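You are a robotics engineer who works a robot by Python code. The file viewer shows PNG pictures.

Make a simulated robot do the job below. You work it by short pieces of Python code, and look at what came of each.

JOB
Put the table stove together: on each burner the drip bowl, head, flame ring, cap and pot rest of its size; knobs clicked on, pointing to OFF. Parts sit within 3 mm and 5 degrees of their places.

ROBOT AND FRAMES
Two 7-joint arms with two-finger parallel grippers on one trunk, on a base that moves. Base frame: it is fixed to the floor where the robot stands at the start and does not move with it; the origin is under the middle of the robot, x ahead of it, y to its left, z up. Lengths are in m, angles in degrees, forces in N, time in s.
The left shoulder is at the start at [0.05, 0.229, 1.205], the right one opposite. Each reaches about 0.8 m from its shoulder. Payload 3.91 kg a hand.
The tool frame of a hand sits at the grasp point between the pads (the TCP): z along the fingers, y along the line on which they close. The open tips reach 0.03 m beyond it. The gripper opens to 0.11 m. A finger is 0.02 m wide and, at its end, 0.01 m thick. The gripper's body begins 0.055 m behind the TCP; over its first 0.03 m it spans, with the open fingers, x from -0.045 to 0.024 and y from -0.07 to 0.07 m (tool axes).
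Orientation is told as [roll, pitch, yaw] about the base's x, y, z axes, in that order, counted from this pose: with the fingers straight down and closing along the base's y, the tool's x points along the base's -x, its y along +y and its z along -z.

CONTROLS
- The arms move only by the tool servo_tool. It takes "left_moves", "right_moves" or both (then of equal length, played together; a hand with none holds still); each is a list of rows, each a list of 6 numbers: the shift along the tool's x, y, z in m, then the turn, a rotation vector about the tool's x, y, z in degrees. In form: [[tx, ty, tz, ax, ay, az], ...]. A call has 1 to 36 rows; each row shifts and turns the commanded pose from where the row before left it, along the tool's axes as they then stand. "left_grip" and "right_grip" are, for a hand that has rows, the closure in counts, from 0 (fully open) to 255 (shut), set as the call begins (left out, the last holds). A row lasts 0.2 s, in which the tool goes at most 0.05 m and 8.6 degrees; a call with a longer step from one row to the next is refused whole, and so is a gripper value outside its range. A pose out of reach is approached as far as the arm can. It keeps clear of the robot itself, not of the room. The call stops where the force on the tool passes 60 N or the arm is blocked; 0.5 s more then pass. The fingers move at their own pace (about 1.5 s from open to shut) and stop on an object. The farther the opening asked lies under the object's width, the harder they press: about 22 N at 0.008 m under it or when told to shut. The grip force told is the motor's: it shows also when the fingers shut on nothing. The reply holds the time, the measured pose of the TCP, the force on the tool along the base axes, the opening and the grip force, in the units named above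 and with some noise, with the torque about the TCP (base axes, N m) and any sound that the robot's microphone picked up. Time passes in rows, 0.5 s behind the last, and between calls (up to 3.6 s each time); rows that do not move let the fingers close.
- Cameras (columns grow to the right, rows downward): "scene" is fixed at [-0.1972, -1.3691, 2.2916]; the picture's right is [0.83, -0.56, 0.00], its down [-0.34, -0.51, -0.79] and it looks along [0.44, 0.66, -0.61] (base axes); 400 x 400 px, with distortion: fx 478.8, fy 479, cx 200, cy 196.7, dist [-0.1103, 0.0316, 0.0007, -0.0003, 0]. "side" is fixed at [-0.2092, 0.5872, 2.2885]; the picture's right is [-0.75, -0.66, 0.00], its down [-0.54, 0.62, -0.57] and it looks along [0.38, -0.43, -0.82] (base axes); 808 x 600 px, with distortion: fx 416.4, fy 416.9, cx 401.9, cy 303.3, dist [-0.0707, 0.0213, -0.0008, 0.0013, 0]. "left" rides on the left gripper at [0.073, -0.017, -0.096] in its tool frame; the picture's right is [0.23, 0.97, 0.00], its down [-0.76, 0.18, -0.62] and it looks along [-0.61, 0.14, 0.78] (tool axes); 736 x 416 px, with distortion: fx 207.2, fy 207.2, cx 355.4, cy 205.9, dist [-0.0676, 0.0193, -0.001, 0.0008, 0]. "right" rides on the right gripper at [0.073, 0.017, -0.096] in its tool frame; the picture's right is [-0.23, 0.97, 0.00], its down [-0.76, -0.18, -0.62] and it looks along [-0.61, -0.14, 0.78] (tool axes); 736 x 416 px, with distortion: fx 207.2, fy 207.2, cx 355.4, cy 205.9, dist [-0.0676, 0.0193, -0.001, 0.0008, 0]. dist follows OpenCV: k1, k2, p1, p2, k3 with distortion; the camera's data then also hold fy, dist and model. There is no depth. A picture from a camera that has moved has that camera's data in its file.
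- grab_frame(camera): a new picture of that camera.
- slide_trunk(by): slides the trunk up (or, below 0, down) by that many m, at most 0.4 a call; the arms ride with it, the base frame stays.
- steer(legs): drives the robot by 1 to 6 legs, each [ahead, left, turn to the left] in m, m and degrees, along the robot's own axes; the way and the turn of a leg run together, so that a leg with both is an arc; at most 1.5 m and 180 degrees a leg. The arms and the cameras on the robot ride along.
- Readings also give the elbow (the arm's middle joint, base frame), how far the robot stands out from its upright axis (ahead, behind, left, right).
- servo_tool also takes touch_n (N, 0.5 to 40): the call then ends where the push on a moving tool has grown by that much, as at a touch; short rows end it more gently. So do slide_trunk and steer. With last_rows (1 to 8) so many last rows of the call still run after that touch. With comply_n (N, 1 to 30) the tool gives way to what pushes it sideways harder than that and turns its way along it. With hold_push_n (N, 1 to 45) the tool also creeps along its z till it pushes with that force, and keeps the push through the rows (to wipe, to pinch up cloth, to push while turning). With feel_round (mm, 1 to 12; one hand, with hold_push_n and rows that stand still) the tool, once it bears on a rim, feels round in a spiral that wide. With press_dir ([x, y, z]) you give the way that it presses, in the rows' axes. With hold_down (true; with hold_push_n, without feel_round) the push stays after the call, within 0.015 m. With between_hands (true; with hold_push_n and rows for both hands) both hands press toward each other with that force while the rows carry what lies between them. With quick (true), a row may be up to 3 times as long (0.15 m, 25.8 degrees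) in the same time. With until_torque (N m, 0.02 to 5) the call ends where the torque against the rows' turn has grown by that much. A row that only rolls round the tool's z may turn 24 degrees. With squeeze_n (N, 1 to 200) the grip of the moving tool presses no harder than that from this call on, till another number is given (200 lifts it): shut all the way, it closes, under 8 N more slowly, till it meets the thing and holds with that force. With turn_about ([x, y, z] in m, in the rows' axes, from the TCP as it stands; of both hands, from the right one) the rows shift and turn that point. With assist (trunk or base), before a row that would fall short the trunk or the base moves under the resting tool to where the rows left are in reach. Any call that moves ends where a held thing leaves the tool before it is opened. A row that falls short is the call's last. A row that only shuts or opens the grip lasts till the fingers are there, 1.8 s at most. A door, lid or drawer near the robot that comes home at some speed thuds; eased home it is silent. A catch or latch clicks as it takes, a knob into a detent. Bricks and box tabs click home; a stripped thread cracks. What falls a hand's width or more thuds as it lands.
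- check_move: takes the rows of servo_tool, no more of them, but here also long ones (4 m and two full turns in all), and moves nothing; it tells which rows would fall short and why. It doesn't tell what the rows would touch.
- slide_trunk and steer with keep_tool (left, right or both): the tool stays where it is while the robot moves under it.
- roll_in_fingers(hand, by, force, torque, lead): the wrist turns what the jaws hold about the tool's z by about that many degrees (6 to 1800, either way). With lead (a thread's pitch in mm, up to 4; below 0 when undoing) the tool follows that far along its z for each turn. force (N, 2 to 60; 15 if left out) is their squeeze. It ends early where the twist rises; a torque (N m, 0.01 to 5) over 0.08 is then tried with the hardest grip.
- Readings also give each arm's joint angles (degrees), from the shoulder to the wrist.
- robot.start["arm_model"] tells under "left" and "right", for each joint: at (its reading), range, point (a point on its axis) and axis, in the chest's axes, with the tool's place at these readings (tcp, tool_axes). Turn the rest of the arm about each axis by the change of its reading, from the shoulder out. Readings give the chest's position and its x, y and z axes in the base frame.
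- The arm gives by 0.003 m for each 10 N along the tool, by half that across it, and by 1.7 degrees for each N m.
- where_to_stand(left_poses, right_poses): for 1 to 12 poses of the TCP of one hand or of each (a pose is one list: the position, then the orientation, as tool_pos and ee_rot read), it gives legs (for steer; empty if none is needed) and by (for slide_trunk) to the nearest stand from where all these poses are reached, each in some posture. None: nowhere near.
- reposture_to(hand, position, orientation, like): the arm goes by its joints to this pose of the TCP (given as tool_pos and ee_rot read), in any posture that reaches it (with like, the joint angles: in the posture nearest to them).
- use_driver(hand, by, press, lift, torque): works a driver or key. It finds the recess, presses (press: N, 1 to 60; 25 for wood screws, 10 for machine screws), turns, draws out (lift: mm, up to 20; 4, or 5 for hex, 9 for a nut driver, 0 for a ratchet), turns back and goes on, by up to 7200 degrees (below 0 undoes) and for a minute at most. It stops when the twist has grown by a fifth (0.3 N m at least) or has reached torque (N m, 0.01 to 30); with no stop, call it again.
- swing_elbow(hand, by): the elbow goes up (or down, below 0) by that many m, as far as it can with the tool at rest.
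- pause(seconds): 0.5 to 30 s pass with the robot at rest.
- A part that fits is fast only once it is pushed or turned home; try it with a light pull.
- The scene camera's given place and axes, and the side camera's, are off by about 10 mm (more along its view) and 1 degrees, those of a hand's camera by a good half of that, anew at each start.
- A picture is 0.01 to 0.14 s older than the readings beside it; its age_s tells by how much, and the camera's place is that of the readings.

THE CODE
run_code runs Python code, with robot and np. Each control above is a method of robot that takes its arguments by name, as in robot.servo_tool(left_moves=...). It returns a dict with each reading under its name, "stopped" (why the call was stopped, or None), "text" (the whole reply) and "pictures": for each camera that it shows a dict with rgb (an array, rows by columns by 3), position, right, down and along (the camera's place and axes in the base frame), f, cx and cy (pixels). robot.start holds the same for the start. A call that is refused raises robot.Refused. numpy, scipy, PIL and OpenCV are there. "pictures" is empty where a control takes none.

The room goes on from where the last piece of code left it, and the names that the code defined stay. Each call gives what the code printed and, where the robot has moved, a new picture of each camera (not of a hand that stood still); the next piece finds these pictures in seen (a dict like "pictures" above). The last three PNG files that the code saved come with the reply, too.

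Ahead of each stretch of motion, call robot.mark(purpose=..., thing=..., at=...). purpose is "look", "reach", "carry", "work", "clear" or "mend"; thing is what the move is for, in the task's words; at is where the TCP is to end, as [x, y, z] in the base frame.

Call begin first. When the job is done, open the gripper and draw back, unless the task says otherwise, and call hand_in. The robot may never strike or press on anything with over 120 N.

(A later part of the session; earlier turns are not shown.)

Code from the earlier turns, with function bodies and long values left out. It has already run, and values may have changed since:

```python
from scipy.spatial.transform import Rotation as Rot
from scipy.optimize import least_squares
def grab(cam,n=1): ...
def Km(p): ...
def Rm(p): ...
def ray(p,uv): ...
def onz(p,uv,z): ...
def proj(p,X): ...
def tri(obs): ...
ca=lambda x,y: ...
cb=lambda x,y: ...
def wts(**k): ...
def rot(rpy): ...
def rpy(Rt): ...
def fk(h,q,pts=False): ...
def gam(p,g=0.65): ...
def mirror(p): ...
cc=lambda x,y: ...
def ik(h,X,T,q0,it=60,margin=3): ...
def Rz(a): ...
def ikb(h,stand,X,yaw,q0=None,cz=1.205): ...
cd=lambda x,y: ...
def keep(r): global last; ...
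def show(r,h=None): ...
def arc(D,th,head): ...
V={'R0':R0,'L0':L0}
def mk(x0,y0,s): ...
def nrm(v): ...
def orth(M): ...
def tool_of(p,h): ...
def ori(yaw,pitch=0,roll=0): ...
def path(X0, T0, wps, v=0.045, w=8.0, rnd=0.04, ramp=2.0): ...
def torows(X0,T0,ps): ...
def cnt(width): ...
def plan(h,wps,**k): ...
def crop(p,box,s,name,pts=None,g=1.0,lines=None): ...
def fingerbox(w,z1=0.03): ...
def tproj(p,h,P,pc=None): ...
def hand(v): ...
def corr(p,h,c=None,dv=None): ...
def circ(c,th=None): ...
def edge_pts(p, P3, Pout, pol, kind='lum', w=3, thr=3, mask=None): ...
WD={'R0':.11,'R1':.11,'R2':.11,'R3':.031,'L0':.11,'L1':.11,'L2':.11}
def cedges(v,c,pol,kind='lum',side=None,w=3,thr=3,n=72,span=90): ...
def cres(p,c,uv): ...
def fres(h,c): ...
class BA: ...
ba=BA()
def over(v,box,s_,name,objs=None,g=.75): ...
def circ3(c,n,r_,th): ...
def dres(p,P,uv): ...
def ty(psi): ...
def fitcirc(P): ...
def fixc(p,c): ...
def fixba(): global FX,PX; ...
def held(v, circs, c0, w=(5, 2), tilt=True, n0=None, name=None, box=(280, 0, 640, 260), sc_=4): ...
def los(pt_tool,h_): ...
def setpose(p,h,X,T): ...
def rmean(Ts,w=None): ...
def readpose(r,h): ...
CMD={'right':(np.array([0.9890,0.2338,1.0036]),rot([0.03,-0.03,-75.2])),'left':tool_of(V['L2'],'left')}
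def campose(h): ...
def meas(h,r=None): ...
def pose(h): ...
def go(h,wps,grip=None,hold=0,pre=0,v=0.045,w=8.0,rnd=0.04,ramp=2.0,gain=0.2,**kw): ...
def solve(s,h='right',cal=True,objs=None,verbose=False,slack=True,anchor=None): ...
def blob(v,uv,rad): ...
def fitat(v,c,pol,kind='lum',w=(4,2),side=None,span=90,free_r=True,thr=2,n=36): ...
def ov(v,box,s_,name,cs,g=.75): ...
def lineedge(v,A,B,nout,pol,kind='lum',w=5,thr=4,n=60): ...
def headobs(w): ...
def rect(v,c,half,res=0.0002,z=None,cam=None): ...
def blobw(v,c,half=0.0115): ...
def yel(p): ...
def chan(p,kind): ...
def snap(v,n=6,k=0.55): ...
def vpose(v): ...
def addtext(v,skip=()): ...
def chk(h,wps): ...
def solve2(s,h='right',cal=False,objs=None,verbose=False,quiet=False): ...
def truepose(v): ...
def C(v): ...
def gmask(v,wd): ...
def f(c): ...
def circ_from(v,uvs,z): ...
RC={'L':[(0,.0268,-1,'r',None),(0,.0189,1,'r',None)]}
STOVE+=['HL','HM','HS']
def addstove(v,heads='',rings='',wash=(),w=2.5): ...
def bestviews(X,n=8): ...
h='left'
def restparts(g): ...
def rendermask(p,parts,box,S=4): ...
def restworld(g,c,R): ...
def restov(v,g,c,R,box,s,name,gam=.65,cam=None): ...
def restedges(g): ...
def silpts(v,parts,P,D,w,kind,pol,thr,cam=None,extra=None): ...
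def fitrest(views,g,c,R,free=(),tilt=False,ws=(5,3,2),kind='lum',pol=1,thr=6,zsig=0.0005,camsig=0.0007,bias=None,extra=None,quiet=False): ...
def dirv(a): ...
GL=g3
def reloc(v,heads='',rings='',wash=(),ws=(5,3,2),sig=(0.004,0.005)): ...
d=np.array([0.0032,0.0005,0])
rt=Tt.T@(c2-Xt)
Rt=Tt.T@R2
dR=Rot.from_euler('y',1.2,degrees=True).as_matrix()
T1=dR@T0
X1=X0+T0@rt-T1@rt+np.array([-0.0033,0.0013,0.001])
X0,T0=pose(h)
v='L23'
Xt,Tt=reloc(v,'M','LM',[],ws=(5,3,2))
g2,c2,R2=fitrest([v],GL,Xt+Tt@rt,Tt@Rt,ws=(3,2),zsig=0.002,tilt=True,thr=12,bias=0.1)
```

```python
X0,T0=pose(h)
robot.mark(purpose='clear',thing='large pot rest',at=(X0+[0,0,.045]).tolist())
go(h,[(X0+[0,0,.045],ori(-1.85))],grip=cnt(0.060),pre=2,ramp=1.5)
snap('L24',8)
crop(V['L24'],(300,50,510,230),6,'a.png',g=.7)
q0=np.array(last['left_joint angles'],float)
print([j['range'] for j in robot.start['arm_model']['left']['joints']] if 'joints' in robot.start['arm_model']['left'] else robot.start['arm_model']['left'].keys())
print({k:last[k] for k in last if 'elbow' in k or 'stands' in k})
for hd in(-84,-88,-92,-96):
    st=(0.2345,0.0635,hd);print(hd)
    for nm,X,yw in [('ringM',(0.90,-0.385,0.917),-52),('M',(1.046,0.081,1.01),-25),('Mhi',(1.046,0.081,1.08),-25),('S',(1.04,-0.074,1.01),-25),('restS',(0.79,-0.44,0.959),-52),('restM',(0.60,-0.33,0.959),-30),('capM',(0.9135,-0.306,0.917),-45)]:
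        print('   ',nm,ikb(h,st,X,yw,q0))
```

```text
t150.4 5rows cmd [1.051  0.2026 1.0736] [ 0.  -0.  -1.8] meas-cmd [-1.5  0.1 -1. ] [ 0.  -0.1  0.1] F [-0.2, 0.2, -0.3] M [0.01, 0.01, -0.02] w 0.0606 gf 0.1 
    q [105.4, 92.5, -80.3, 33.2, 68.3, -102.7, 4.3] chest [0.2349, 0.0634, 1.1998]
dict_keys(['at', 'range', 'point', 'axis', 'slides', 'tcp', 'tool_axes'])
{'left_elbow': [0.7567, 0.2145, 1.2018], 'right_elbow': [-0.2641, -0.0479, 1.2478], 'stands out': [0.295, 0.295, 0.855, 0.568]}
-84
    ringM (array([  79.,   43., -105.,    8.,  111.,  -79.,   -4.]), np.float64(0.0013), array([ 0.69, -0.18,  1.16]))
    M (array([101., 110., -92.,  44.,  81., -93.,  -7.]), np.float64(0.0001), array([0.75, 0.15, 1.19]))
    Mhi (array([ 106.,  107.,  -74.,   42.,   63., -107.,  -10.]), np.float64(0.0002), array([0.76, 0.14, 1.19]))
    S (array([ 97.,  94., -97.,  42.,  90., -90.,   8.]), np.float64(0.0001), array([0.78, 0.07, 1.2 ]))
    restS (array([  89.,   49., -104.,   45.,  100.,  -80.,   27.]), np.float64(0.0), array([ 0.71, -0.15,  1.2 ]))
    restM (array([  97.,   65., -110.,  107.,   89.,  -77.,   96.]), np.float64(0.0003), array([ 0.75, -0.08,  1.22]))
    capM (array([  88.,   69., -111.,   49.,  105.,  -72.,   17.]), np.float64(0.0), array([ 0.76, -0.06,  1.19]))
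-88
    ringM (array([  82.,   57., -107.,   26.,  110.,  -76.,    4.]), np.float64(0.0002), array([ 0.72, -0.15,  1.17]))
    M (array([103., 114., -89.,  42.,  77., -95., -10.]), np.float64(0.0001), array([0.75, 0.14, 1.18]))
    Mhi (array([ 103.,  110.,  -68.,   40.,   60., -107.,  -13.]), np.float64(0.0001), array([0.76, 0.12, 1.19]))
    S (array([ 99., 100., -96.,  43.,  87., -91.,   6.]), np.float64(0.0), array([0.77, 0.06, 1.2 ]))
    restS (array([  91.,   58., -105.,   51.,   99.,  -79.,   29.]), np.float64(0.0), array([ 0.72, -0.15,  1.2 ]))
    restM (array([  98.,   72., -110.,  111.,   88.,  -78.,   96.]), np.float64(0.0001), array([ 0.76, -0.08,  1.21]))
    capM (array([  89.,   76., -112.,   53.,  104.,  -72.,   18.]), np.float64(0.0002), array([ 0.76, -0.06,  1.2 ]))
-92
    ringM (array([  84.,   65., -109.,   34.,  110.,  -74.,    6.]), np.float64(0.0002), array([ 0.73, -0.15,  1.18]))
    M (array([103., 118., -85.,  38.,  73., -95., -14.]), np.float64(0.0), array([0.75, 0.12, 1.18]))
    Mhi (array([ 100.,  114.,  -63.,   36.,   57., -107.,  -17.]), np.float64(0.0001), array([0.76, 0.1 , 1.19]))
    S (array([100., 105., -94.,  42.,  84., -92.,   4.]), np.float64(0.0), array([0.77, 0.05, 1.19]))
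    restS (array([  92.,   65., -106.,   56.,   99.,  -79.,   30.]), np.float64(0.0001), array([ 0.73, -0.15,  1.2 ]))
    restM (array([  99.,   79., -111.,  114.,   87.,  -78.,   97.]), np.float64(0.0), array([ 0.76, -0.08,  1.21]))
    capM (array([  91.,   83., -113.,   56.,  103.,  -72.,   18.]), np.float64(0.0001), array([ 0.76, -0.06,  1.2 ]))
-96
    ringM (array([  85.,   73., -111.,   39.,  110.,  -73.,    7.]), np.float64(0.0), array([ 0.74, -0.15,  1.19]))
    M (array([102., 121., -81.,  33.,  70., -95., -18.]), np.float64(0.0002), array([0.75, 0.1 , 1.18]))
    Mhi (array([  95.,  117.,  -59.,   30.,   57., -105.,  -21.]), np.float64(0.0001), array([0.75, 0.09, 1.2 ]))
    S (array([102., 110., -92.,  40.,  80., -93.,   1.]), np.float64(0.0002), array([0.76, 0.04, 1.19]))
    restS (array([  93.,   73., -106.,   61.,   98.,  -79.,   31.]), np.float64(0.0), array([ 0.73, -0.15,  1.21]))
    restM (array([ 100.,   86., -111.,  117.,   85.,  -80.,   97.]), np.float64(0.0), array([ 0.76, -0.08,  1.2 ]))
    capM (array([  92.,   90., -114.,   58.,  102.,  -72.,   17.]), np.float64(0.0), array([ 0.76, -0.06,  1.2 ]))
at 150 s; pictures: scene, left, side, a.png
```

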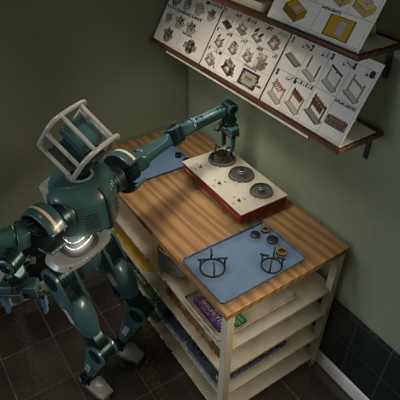

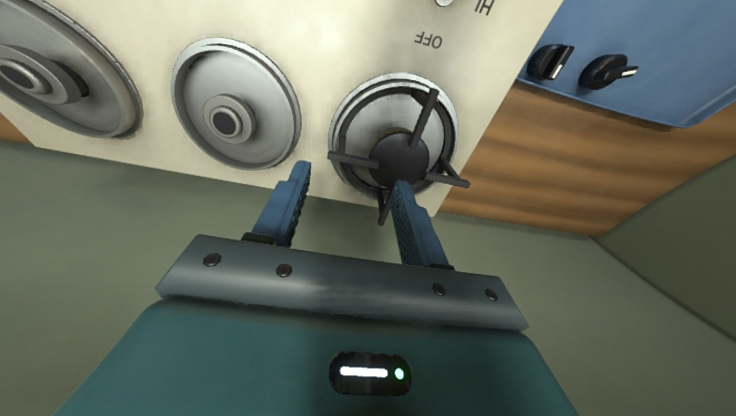

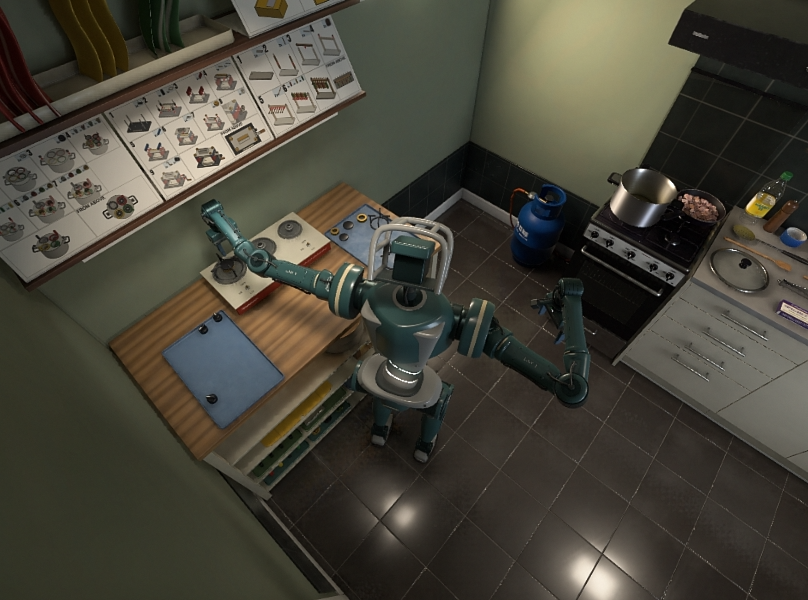

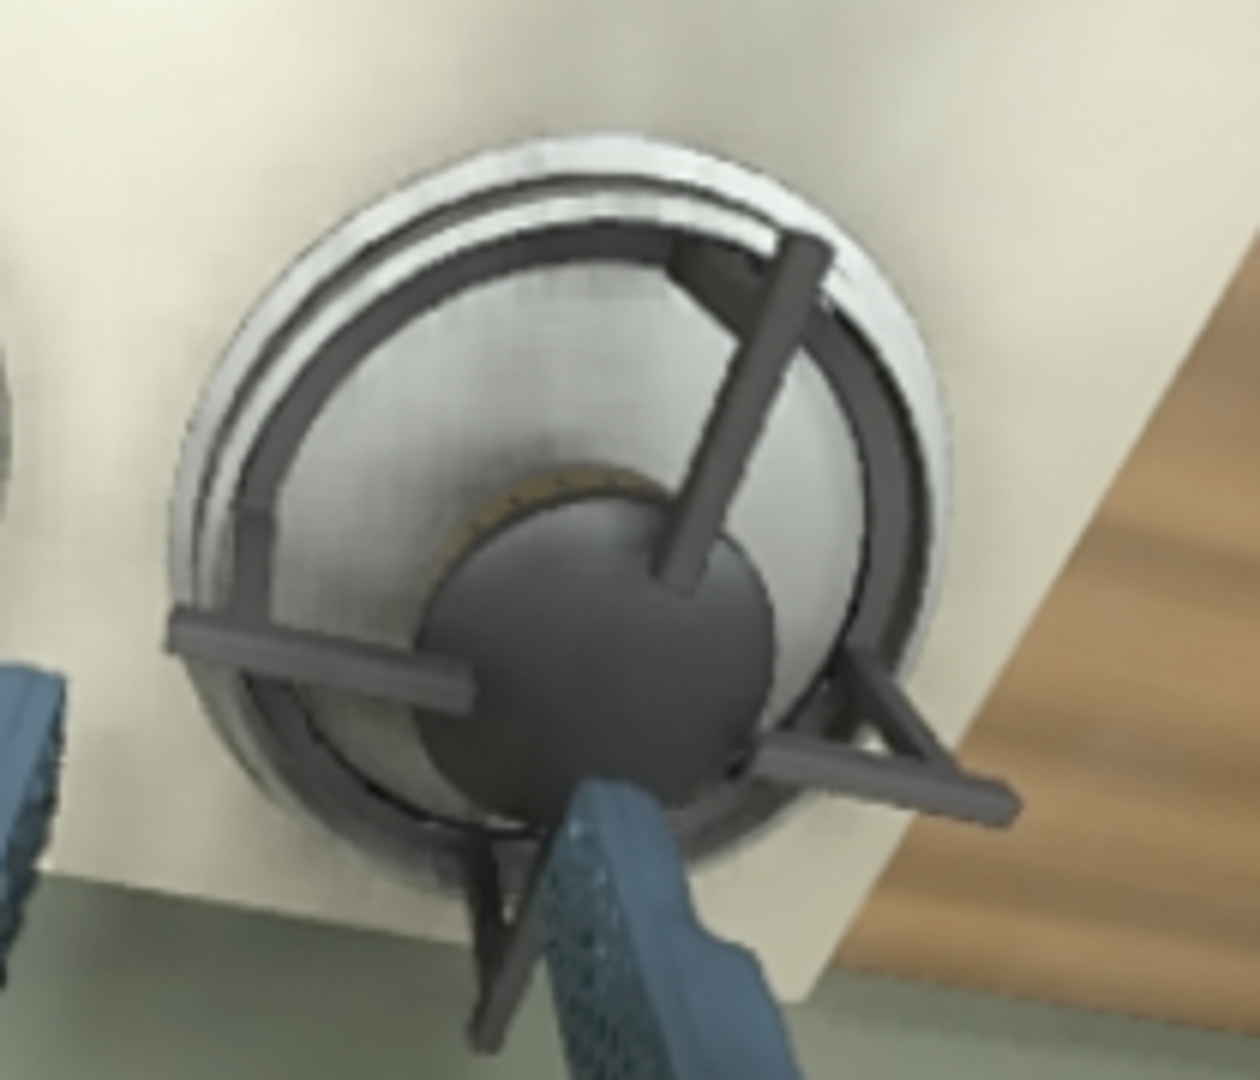

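```python
print(np.array(robot.start['arm_model']['left']['range']).round(0).tolist())
Xt,Tt=reloc('L24','M','LM',[1],ws=(6,4,2))
g2,c2,R2=fitrest(['L24'],GL,[1.051,0.2469,0.9495],Rz(-2),ws=(3,2),zsig=0.002,tilt=True,thr=12,bias=0.1)
print(last['robot x, y, heading'])
```

```text
[[-66.0, 170.0], [-23.0, 147.0], [-147.0, 147.0], [2.0, 144.0], [-164.0, 164.0], [-115.0, 115.0], [-172.0, 172.0]]
[('OFF1', [1.0, 2.3])]
[('OFF1', [-0.2, 0.3])]
[('OFF1', [-0.2, 0.2])]
   L24 HM dark 30 mean 0.03 rms 0.12
   L24 bL ring 41 mean -0.28 rms 0.44
   L24 bM ring 44 mean -0.01 rms 0.19
   L24 k1 wash 6 mean -0.13 rms 0.11
   L24 OFF1 [ 0.1 -0.2]
L24 offset [-1.3 -1.8 -1.9] [ 0.23  0.06 -0.15]
tool [1.0491 0.2008 1.0713] [ 0.24  0.01 -1.92] CMD [1.051  0.2026 1.0736]
c [1.051  0.247  0.9493] rpy [ 0.32  0.51 -1.88] {} n [241] med 0.26 bias 0.1 dv [[-0.0, -0.0, -0.0]]
[0.2307, 0.0674, -68.0]
at 150 s; pictures: none, as the robot has not moved
```

```python
robot.mark(purpose='reach',thing='medium flame ring',at=[0.90,-0.385,0.917])
r=keep(robot.steer(legs=[[0,0,-22]]));show(r)
for hh in('left','right'):CMD[hh]=meas(hh,r)
snap('L25',8)
crop(V['L25'],(0,0,736,416),2,'a.png',g=.7)
```

```text
t 152.1 stopped=None base=[0.2331, 0.0641, -89.8] chest=[0.235, 0.0636, 1.1998]
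 left pos=[1.0416, -0.1123, 1.0728] rot=[0.1, -0.1, -23.7] F=[-0.5, 0.4, -0.6] T=[-0.02, -0.02, -0.01] w=0.0606 gf=0.0 q=[105.3, 92.4, -80.5, 33.1, 68.4, -102.7, 4.3]
 right pos=[-0.2074, -0.1367, 1.1281] rot=[-0.2, -0.2, -145.8] F=[0.8, -0.2, -0.3] T=[0.03, 0.04, 0.06] w=0.11 gf=0.0 q=[74.6, 120.9, -53.0, 131.8, -68.2, 101.9, -108.3]
at 152 s; pictures: scene, right, left, side, a.png
```

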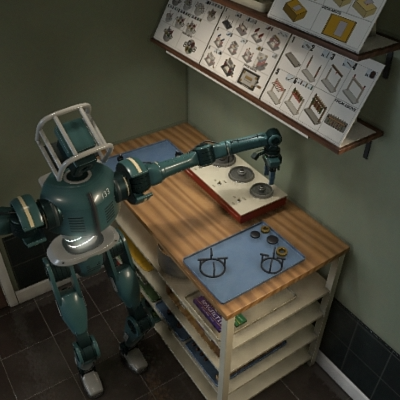

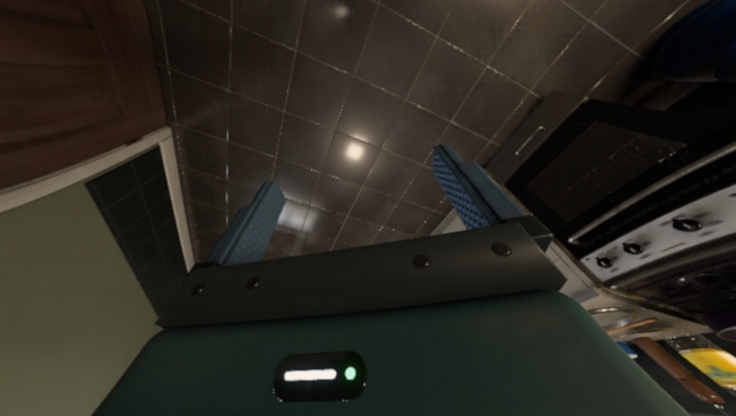

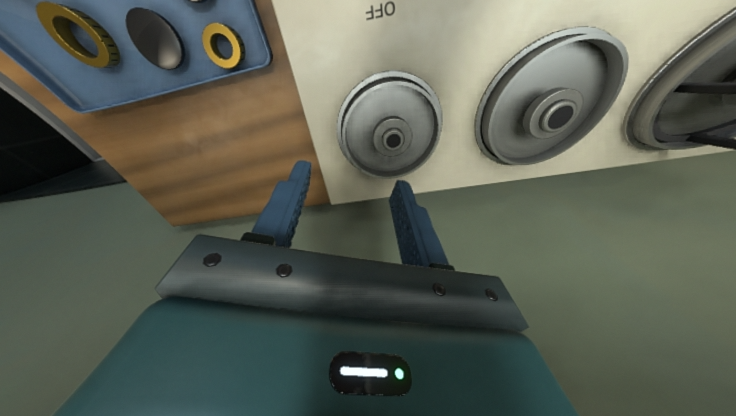

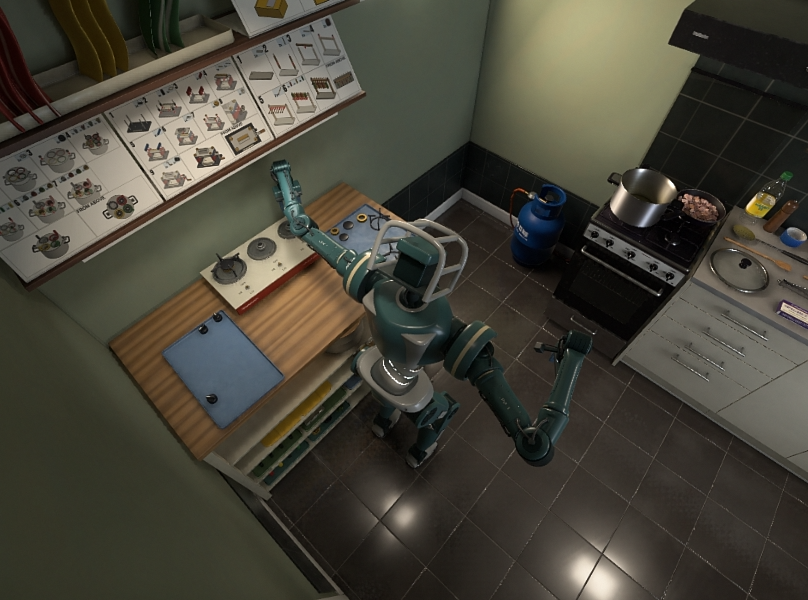

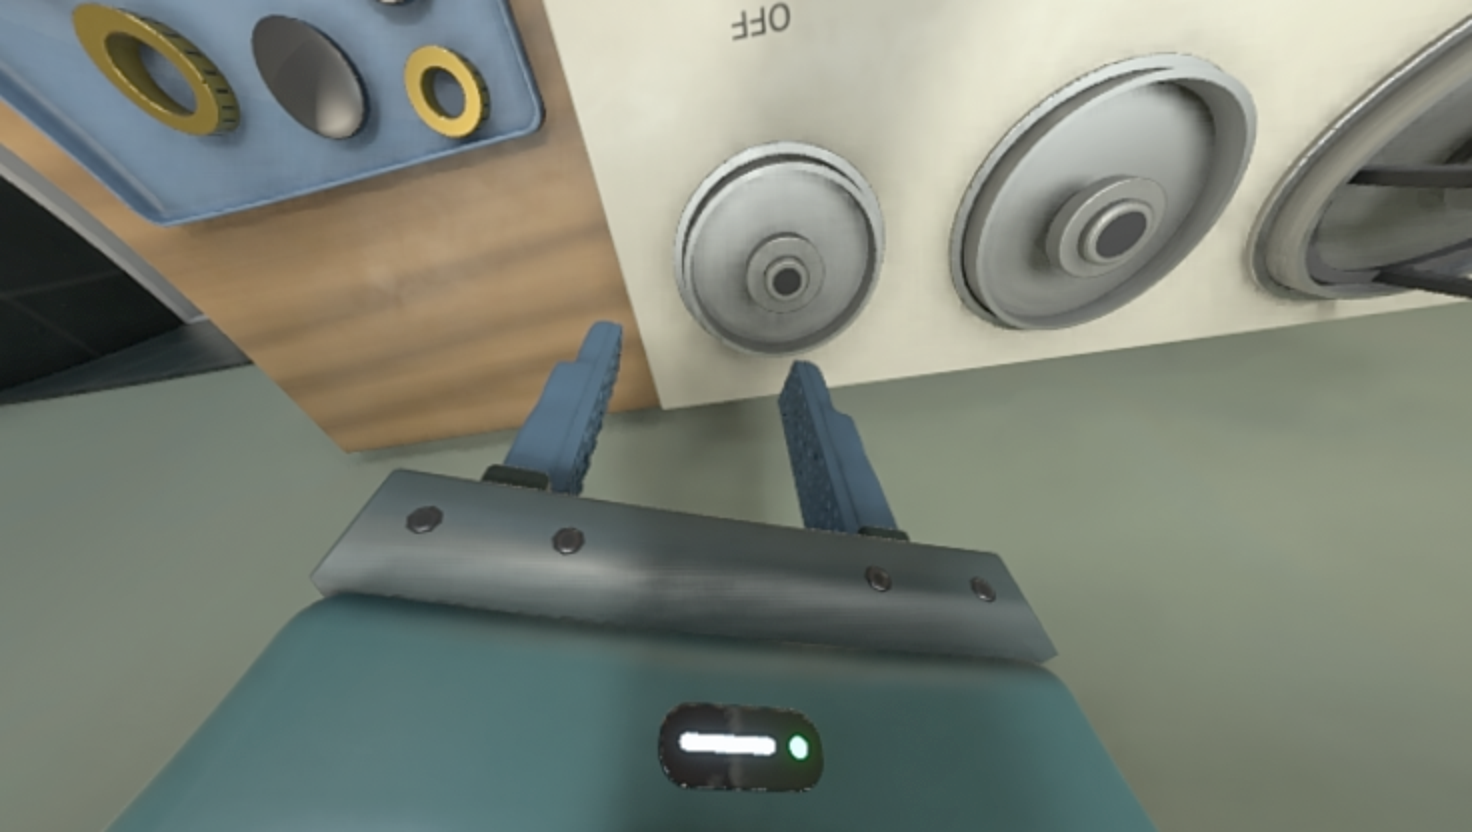

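```python
v='L25';Xt,Tt=reloc(v,'SM','SM',[],ws=(7,4,2))
def bowlc(v,s_,c0,rin):
    p=C(v);c=np.array([c0[0],c0[1],0.962,rin]);d=np.arctan2(c[1]-p['position'][1],c[0]-p['position'][0])
    th=d+np.radians(np.r_[np.arange(-115,-25,3),np.arange(25,115,3)])
    for w in(2.5,1.5):
        e=edge_pts(p,circ(c,th),circ(c+[0,0,0,.001],th),1,'lum',w,4,gmask(v,WD[v]))
        s=least_squares(lambda x:cres(p,[x[0],x[1],0.962,x[2]],e),c[[0,1,3]],x_scale=1e-3,loss='cauchy',f_scale=.3);c[[0,1,3]]=s.x
    print(v,s_,c.round(4),len(e),np.median(abs(s.fun)).round(2));return c,e
cS,eS=bowlc(v,'S',(1.0405,-0.0739),0.0465)
for vv in('L25','L24','L20','L23'):cM,eM=bowlc(vv,'M',(1.0462,0.0807),0.0545)
ov(v,(325,60,455,190),8,'a.png',[(cS,eS)])
print(ba.c('HS','dark'),ba.c('HM','dark'))
o=[]
for c0,pol in(([0.90,-0.385,0.8935,0.023],-1),([0.90,-0.385,0.8935,0.0152],1),([0.933,-0.237,0.8935,0.0195],-1),([0.933,-0.237,0.8935,0.012],1),([0.9135,-0.306,0.893,0.025],-1)):
    o.append(fitat(v,c0,pol,'r',w=(5,3,2),side='far' if pol<0 else 'near',span=110,n=60))
ov(v,(20,0,270,90),6,'b.png',o)
```

```text
[]
[]
[]
   L25 HS dark 30 mean -0.08 rms 0.26
   L25 HM dark 30 mean -0.13 rms 0.22
   L25 bS ring 26 mean 0.54 rms 1.00
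   L25 bM ring 46 mean -0.15 rms 0.24
L25 offset [-2.9 -1.1  3.2] [-0.54 -0.04 -0.3 ]
tool [ 1.0395 -0.1133  1.0754] [ -0.38  -0.36 -23.99] CMD [ 1.0424 -0.1122  1.0723]
L25 S [ 1.0428 -0.0752  0.962   0.0476] 56 0.08
L25 M [1.0473 0.084  0.962  0.056 ] 45 0.31
L24 M [1.0473 0.0833 0.962  0.0563] 48 0.16
L20 M [1.046  0.082  0.962  0.0547] 38 0.08
L23 M [1.0459 0.0821 0.962  0.0547] 40 0.07
[ 1.04144346 -0.07469673  0.97793617  0.00682132] [1.0464659  0.08021397 0.97809833 0.01034298]
circle [ 0.8957 -0.3882  0.8935  0.0229] 25 med res 0.41
circle [ 0.8974 -0.3853  0.8935  0.014 ] 17 med res 0.36
circle [ 0.93   -0.2428  0.8935  0.0201] 36 med res 0.11
circle [ 0.9299 -0.2426  0.8935  0.0119] 36 med res 0.09
circle [ 0.9112 -0.3104  0.893   0.0241] 13 med res 0.09
at 152 s; pictures: a.png, b.png
```

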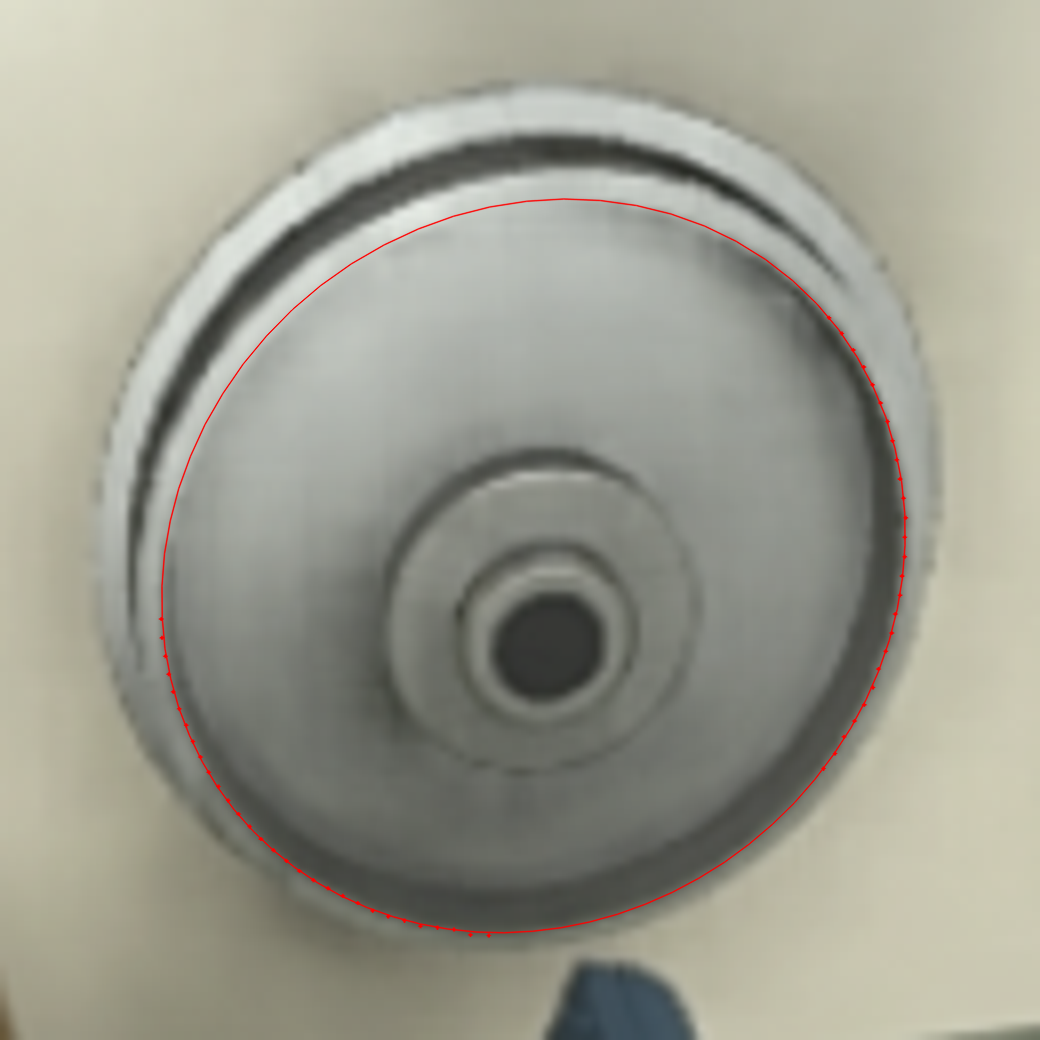

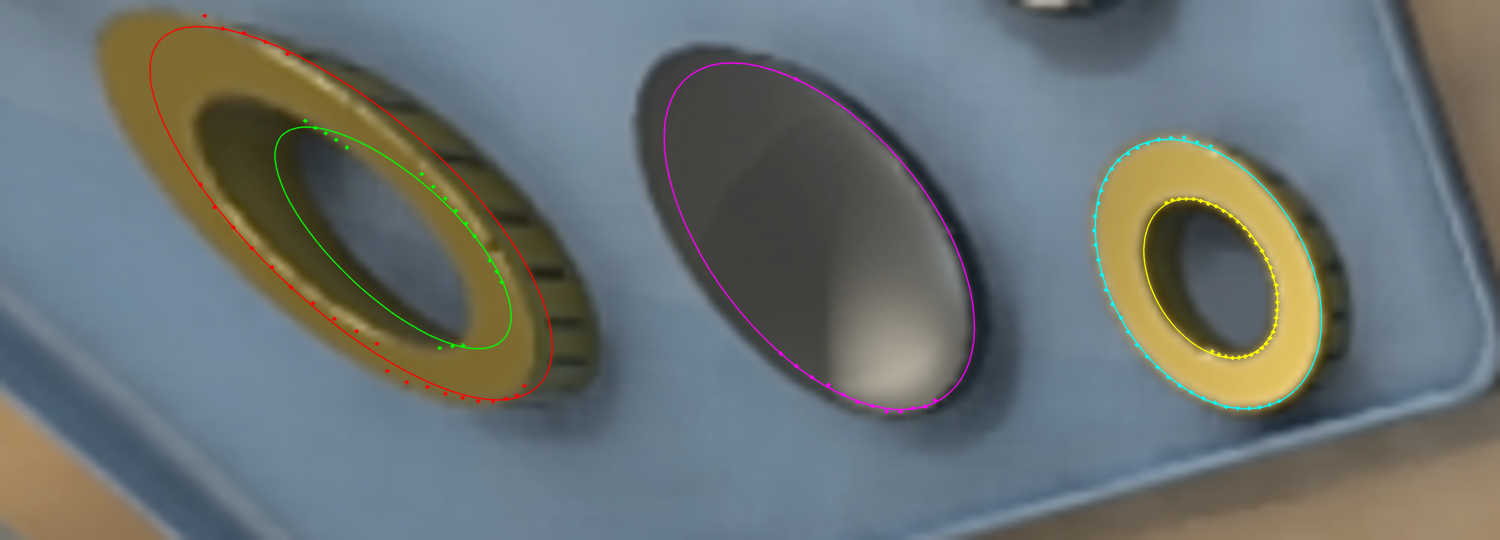

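```python
def dropv(v):
    ba.co=[o for o in ba.co if o[0]!=v];ba.po=[o for o in ba.po if o[0]!=v]
dropv('L25');ba.DD['L25']=np.zeros(6)
print(type(ba.D),list(ba.D.items())[-2:] if ba.D else None)
ba.solve(objs=STOVE,quiet=True)
print(ba.c('HS','dark'),ba.c('HM','dark'))
over('L25',(320,15,640,190),4.5,'a.png',objs=['HS','HM','bS','bM'])
```

```text
<class 'dict'> [('R8', array([ 2.27617825e-04, -9.03753894e-04,  1.56656575e-05, -1.66944271e-04,
       -2.11267664e-04,  2.28508275e-03])), ('R9', array([ 6.17027524e-05,  7.90335575e-04, -3.84909322e-05,  3.39435167e-04,
       -7.05545110e-04, -2.09593789e-03]))]
[ 1.03950666 -0.0721882   0.97969818  0.00671958] [1.0464304  0.08038201 0.97811    0.01032764]
at 152 s; pictures: a.png
```

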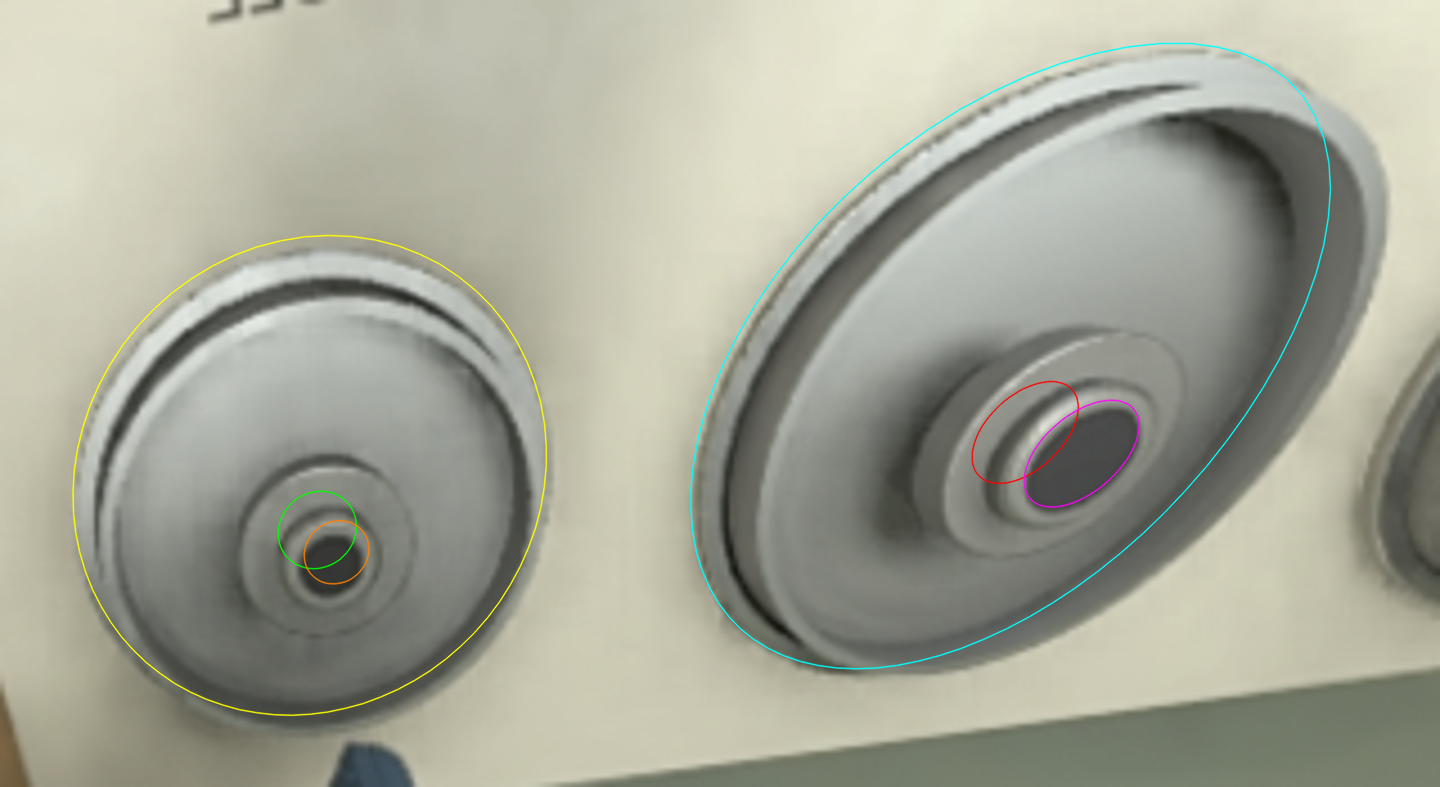

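```python
ba.DD['L25']=np.r_[-0.0025,-0.001,-0.0015,0,0,0]
v='L25';Xt,Tt=reloc(v,'M','SM',[],ws=(2.5,2,1.5))
over('L25',(320,15,640,190),4.5,'a.png',objs=['HM','bS','bM'])
cS,eS=bowlc(v,'S',(1.0405,-0.0739),0.0465);cM,eM=bowlc(v,'M',(1.0462,0.0807),0.0545)
for z in(0.978,0.9795):fitat(v,[1.0405,-0.0739,z,0.0068],1,'lum',w=(3,2))
print([o[0] for o in ba.co if o[1]=='HS'],[o[0] for o in ba.co if o[1]=='HM'])
o=[]
for c0,pol in(([0.90,-0.385,0.8935,0.023],-1),([0.90,-0.385,0.8935,0.0152],1),([0.933,-0.237,0.8935,0.0195],-1),([0.933,-0.237,0.8935,0.012],1),([0.9135,-0.306,0.893,0.025],-1)):
    o.append(fitat(v,c0,pol,'r',w=(5,3,2),side='far' if pol<0 else 'near',span=110,n=60))
ov(v,(20,0,270,90),6,'b.png',o)
```

```text
[]
[]
[]
   L25 HM dark 30 mean -0.09 rms 0.26
   L25 bS ring 38 mean -0.08 rms 0.39
   L25 bM ring 46 mean 0.05 rms 0.15
L25 offset [-1.2 -0.5 -1.4] [ 0.18 -0.   -0.03]
tool [ 1.0412 -0.1127  1.0709] [  0.27  -0.03 -23.71] CMD [ 1.0424 -0.1122  1.0723]
L25 S [ 1.0427 -0.0735  0.962   0.0467] 56 0.08
L25 M [1.0472 0.0846 0.962  0.0555] 45 0.35
circle [ 1.0412 -0.0737  0.978   0.0068] 36 med res 0.07
circle [ 1.0406 -0.0739  0.9795  0.0067] 36 med res 0.07
['R38'] ['R32', 'L3', 'L7', 'L8', 'L14', 'L15', 'L20', 'L16', 'L10', 'L21', 'L22', 'L23', 'L24', 'L25']
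circle [ 0.8998 -0.3858  0.8935  0.0226] 28 med res 0.17
circle [ 0.8994 -0.3827  0.8935  0.015 ] 36 med res 0.14
circle [ 0.9328 -0.2372  0.8935  0.0196] 36 med res 0.11
circle [ 0.9328 -0.2372  0.8935  0.0116] 36 med res 0.09
circle [ 0.9149 -0.3028  0.893   0.0235] 13 med res 0.08
at 152 s; pictures: a.png, b.png
```

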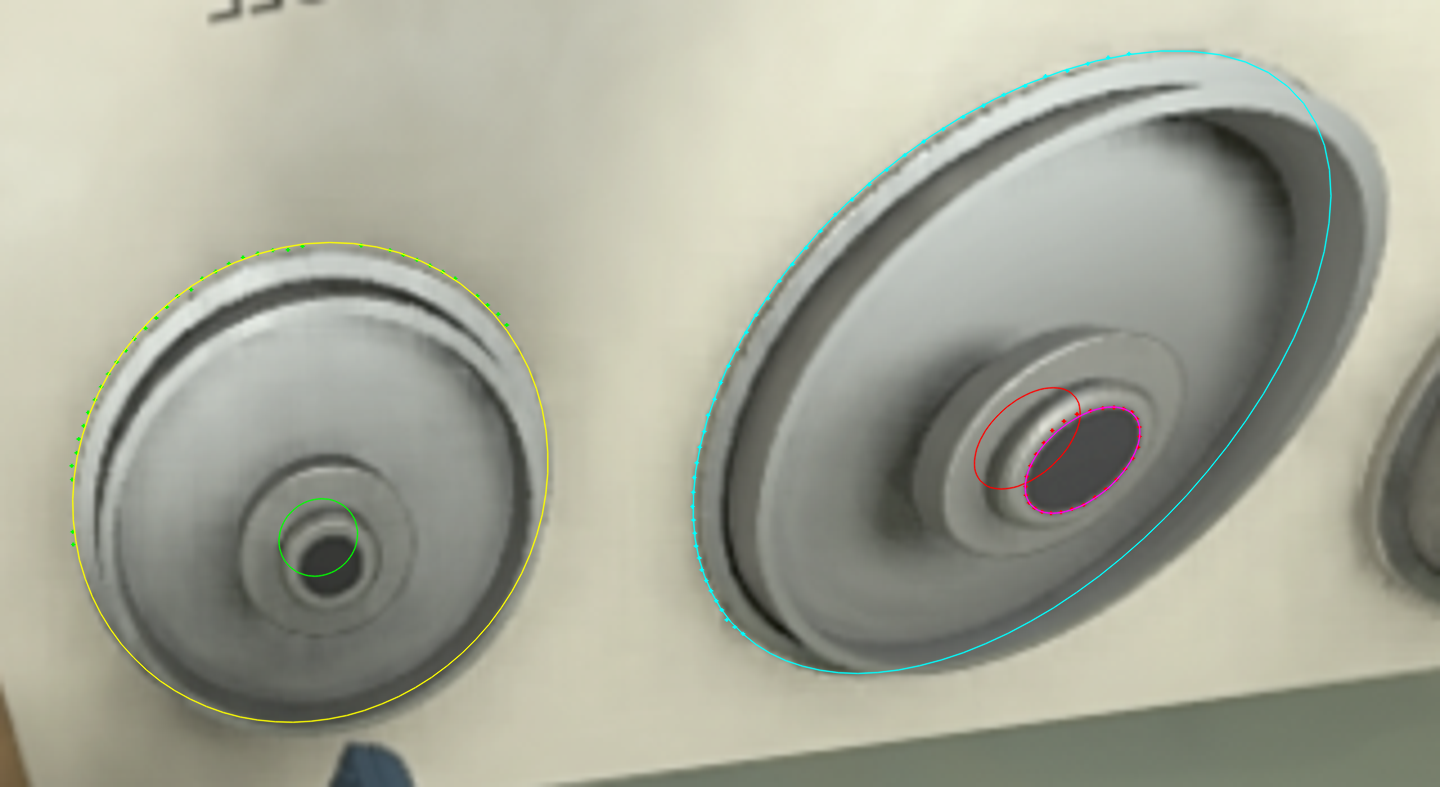

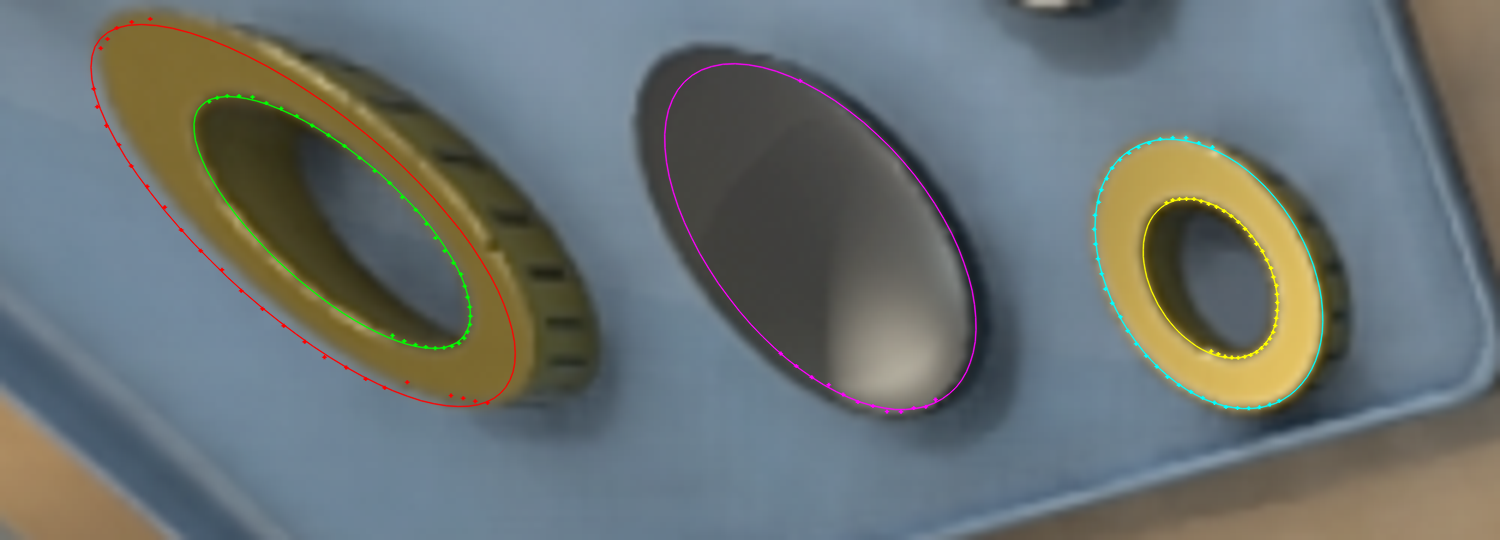

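```python
ba.co=[o for o in ba.co if o[1]!='HS']
print([k for k in ba.par if k.startswith('HS')])
ba.par['HS.x']=1.0408;ba.par['HS.y']=-0.0738;ba.par['HS.dark.z']=0.979
ba.obs('L25','HS','dark',1,'lum',w=2,n=30,thr=2);ba.prior['HS.dark.z']=(0.979,0.0003) if isinstance(next(iter(ba.prior.values())),tuple) else ba.prior.get('HS.dark.z')
print({k:v_ for k,v_ in ba.prior.items() if k[:2] in('HS','HM')})
Tg=ori(-10)
wps=[([0.907,-0.372,1.035],Tg),([0.9005,-0.3845,0.97],Tg)]
print(chk(h,wps+[([0.9005,-0.3845,0.917],Tg)]))
go(h,wps,grip=cnt(0.060),rnd=0.03)
snap('L26',8)
crop(V['L26'],(200,20,520,260),4,'a.png',g=.7)
```

```text
['HS.x', 'HS.y', 'HS.dark.z', 'HS.dark.r']
{'HM.dark.r': (0.0102, 0.0001), 'HM.dark.z': (0.9798, 0.0005), 'HS.dark.r': (0.0068, 0.0001), 'HS.dark.z': (0.979, 0.0003)}
every row is in reach
t154.5 10rows cmd [ 0.9009 -0.3844  0.9699] [  0.   0. -10.] meas-cmd [ 2.2  0.3 -0.3] [ 0.2  0.  -0. ] F [0.8, 0.0, -0.3] M [-0.02, 0.01, 0.0] w 0.0606 gf 0.0 
    q [83.1, 64.4, -87.5, 34.6, 91.3, -85.7, 49.8] chest [0.2347, 0.0633, 1.2008]
at 155 s; pictures: scene, left, side, a.png
```

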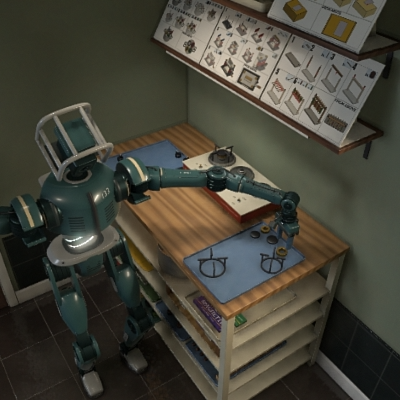

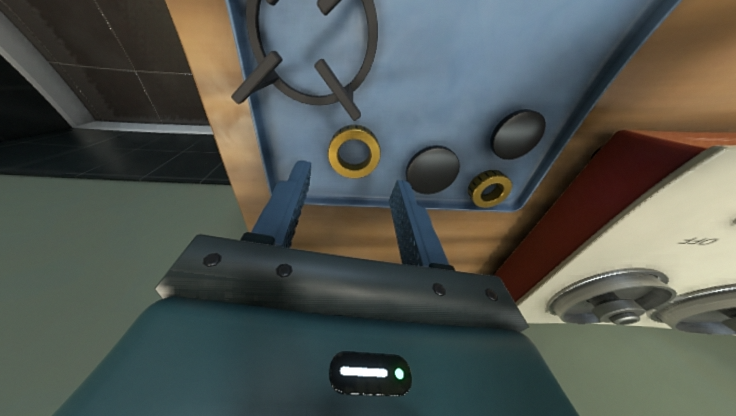

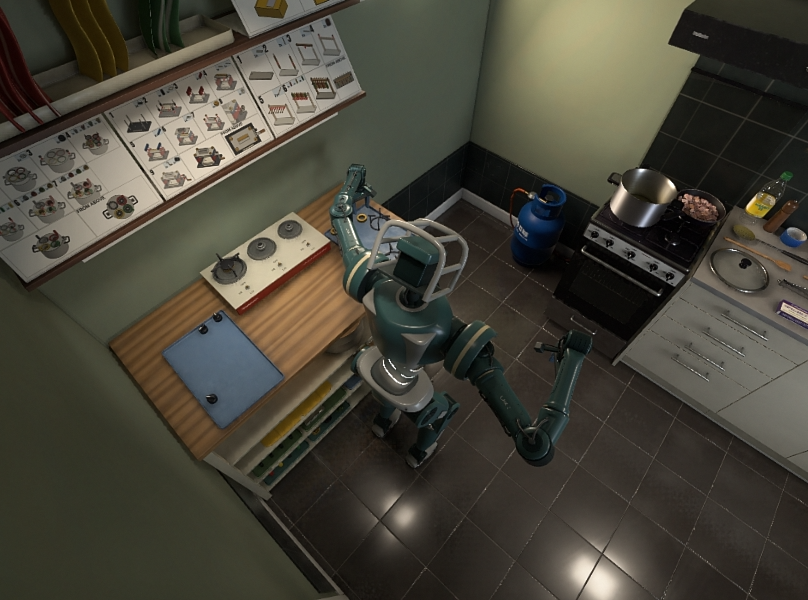

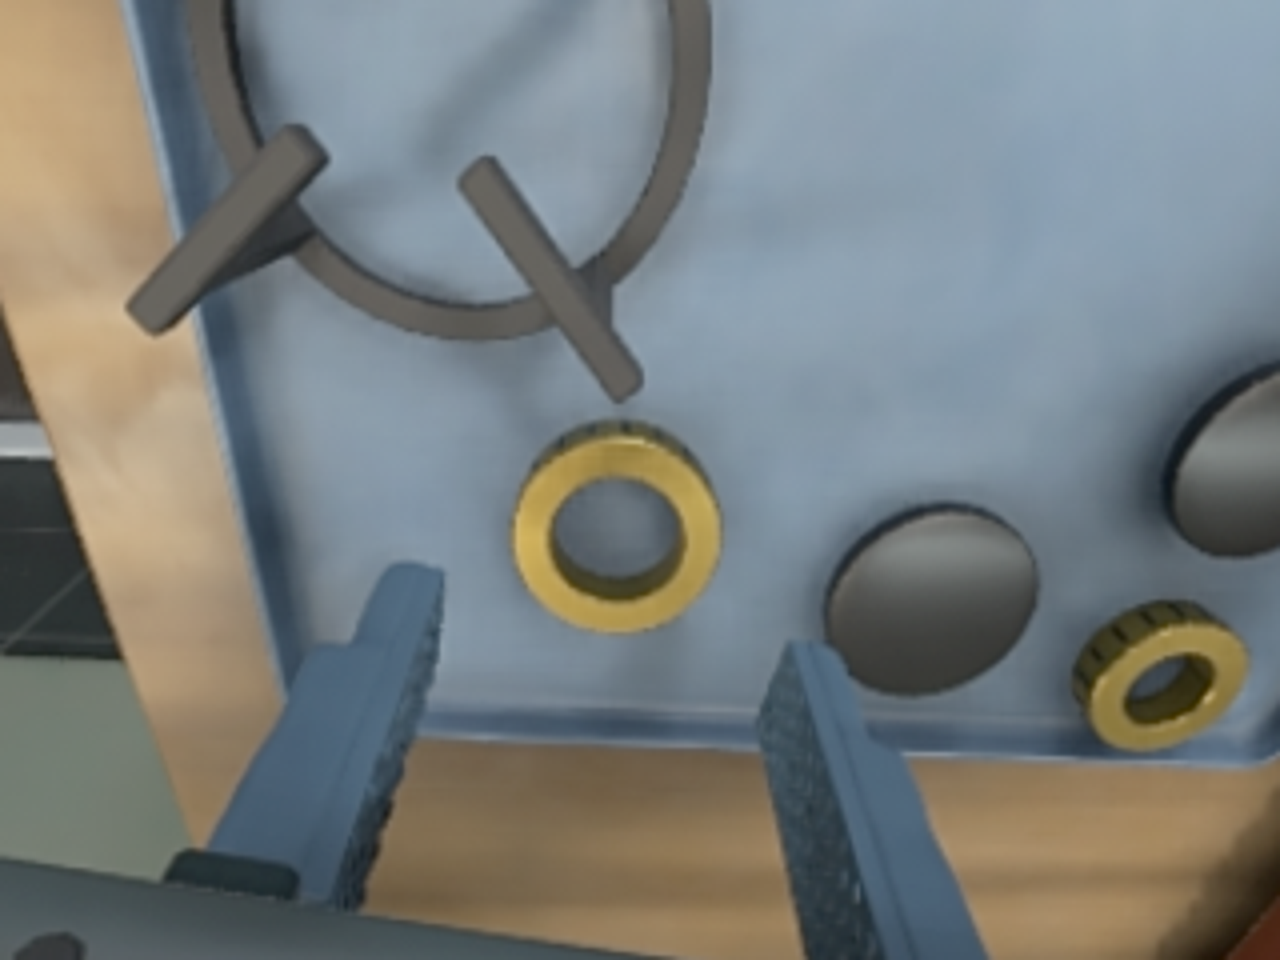

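```python
v='L26'
RC['M']=[(0,0.0228,-1,'r',None),(0,0.0151,1,'r',None)]
X,T=vpose(v);print(X)
for z in (0.8925,0.8945):
    a=fitat(v,[0.9005,-0.3845,z,0.0229],-1,'r',w=(4,2),side='far',span=120,n=60);b=fitat(v,[0.9005,-0.3845,z,0.0151],1,'r',w=(4,2),n=60)
ov(v,(320,115,390,185),12,'a.png',[a,b])
GS=dict(GL);GS.update(Ro=GL['Ro']-0.016,Ri=GL['Ri']-0.016,r0=0.0155,r1=0.052)
GS,cRS,RRS=fitrest(['L26','L4','L11','L12'],GS,[0.818,-0.4184,0.881],Rz(38),free=('Ro','Ri','H','r0','r1'),ws=(5,3,2),camsig=0.001)
restov('L26',GS,cRS,RRS,(220,0,400,130),7,'b.png')
```

```text
[ 0.90190184 -0.38427699  0.96982375]
circle [ 0.9026 -0.3834  0.8925  0.0232] 40 med res 0.10
circle [ 0.9023 -0.3834  0.8925  0.0155] 60 med res 0.11
circle [ 0.9016 -0.3835  0.8945  0.023 ] 40 med res 0.10
circle [ 0.9014 -0.3834  0.8945  0.0153] 60 med res 0.11
c [ 0.8176 -0.4171  0.8809] rpy [ 0.   -0.   38.92] {'Ro': np.float64(0.0453), 'Ri': np.float64(0.0384), 'H': np.float64(0.0561), 'r0': np.float64(0.0156), 'r1': np.float64(0.0519)} n [217, 287, 308, 270] med 0.2 bias 0.08 dv [[-0.1, 1.1, 0.2], [-0.5, -0.7, 0.1], [0.3, 0.0, -0.4], [0.3, -0.1, -0.2]]
at 155 s; pictures: a.png, b.png
```

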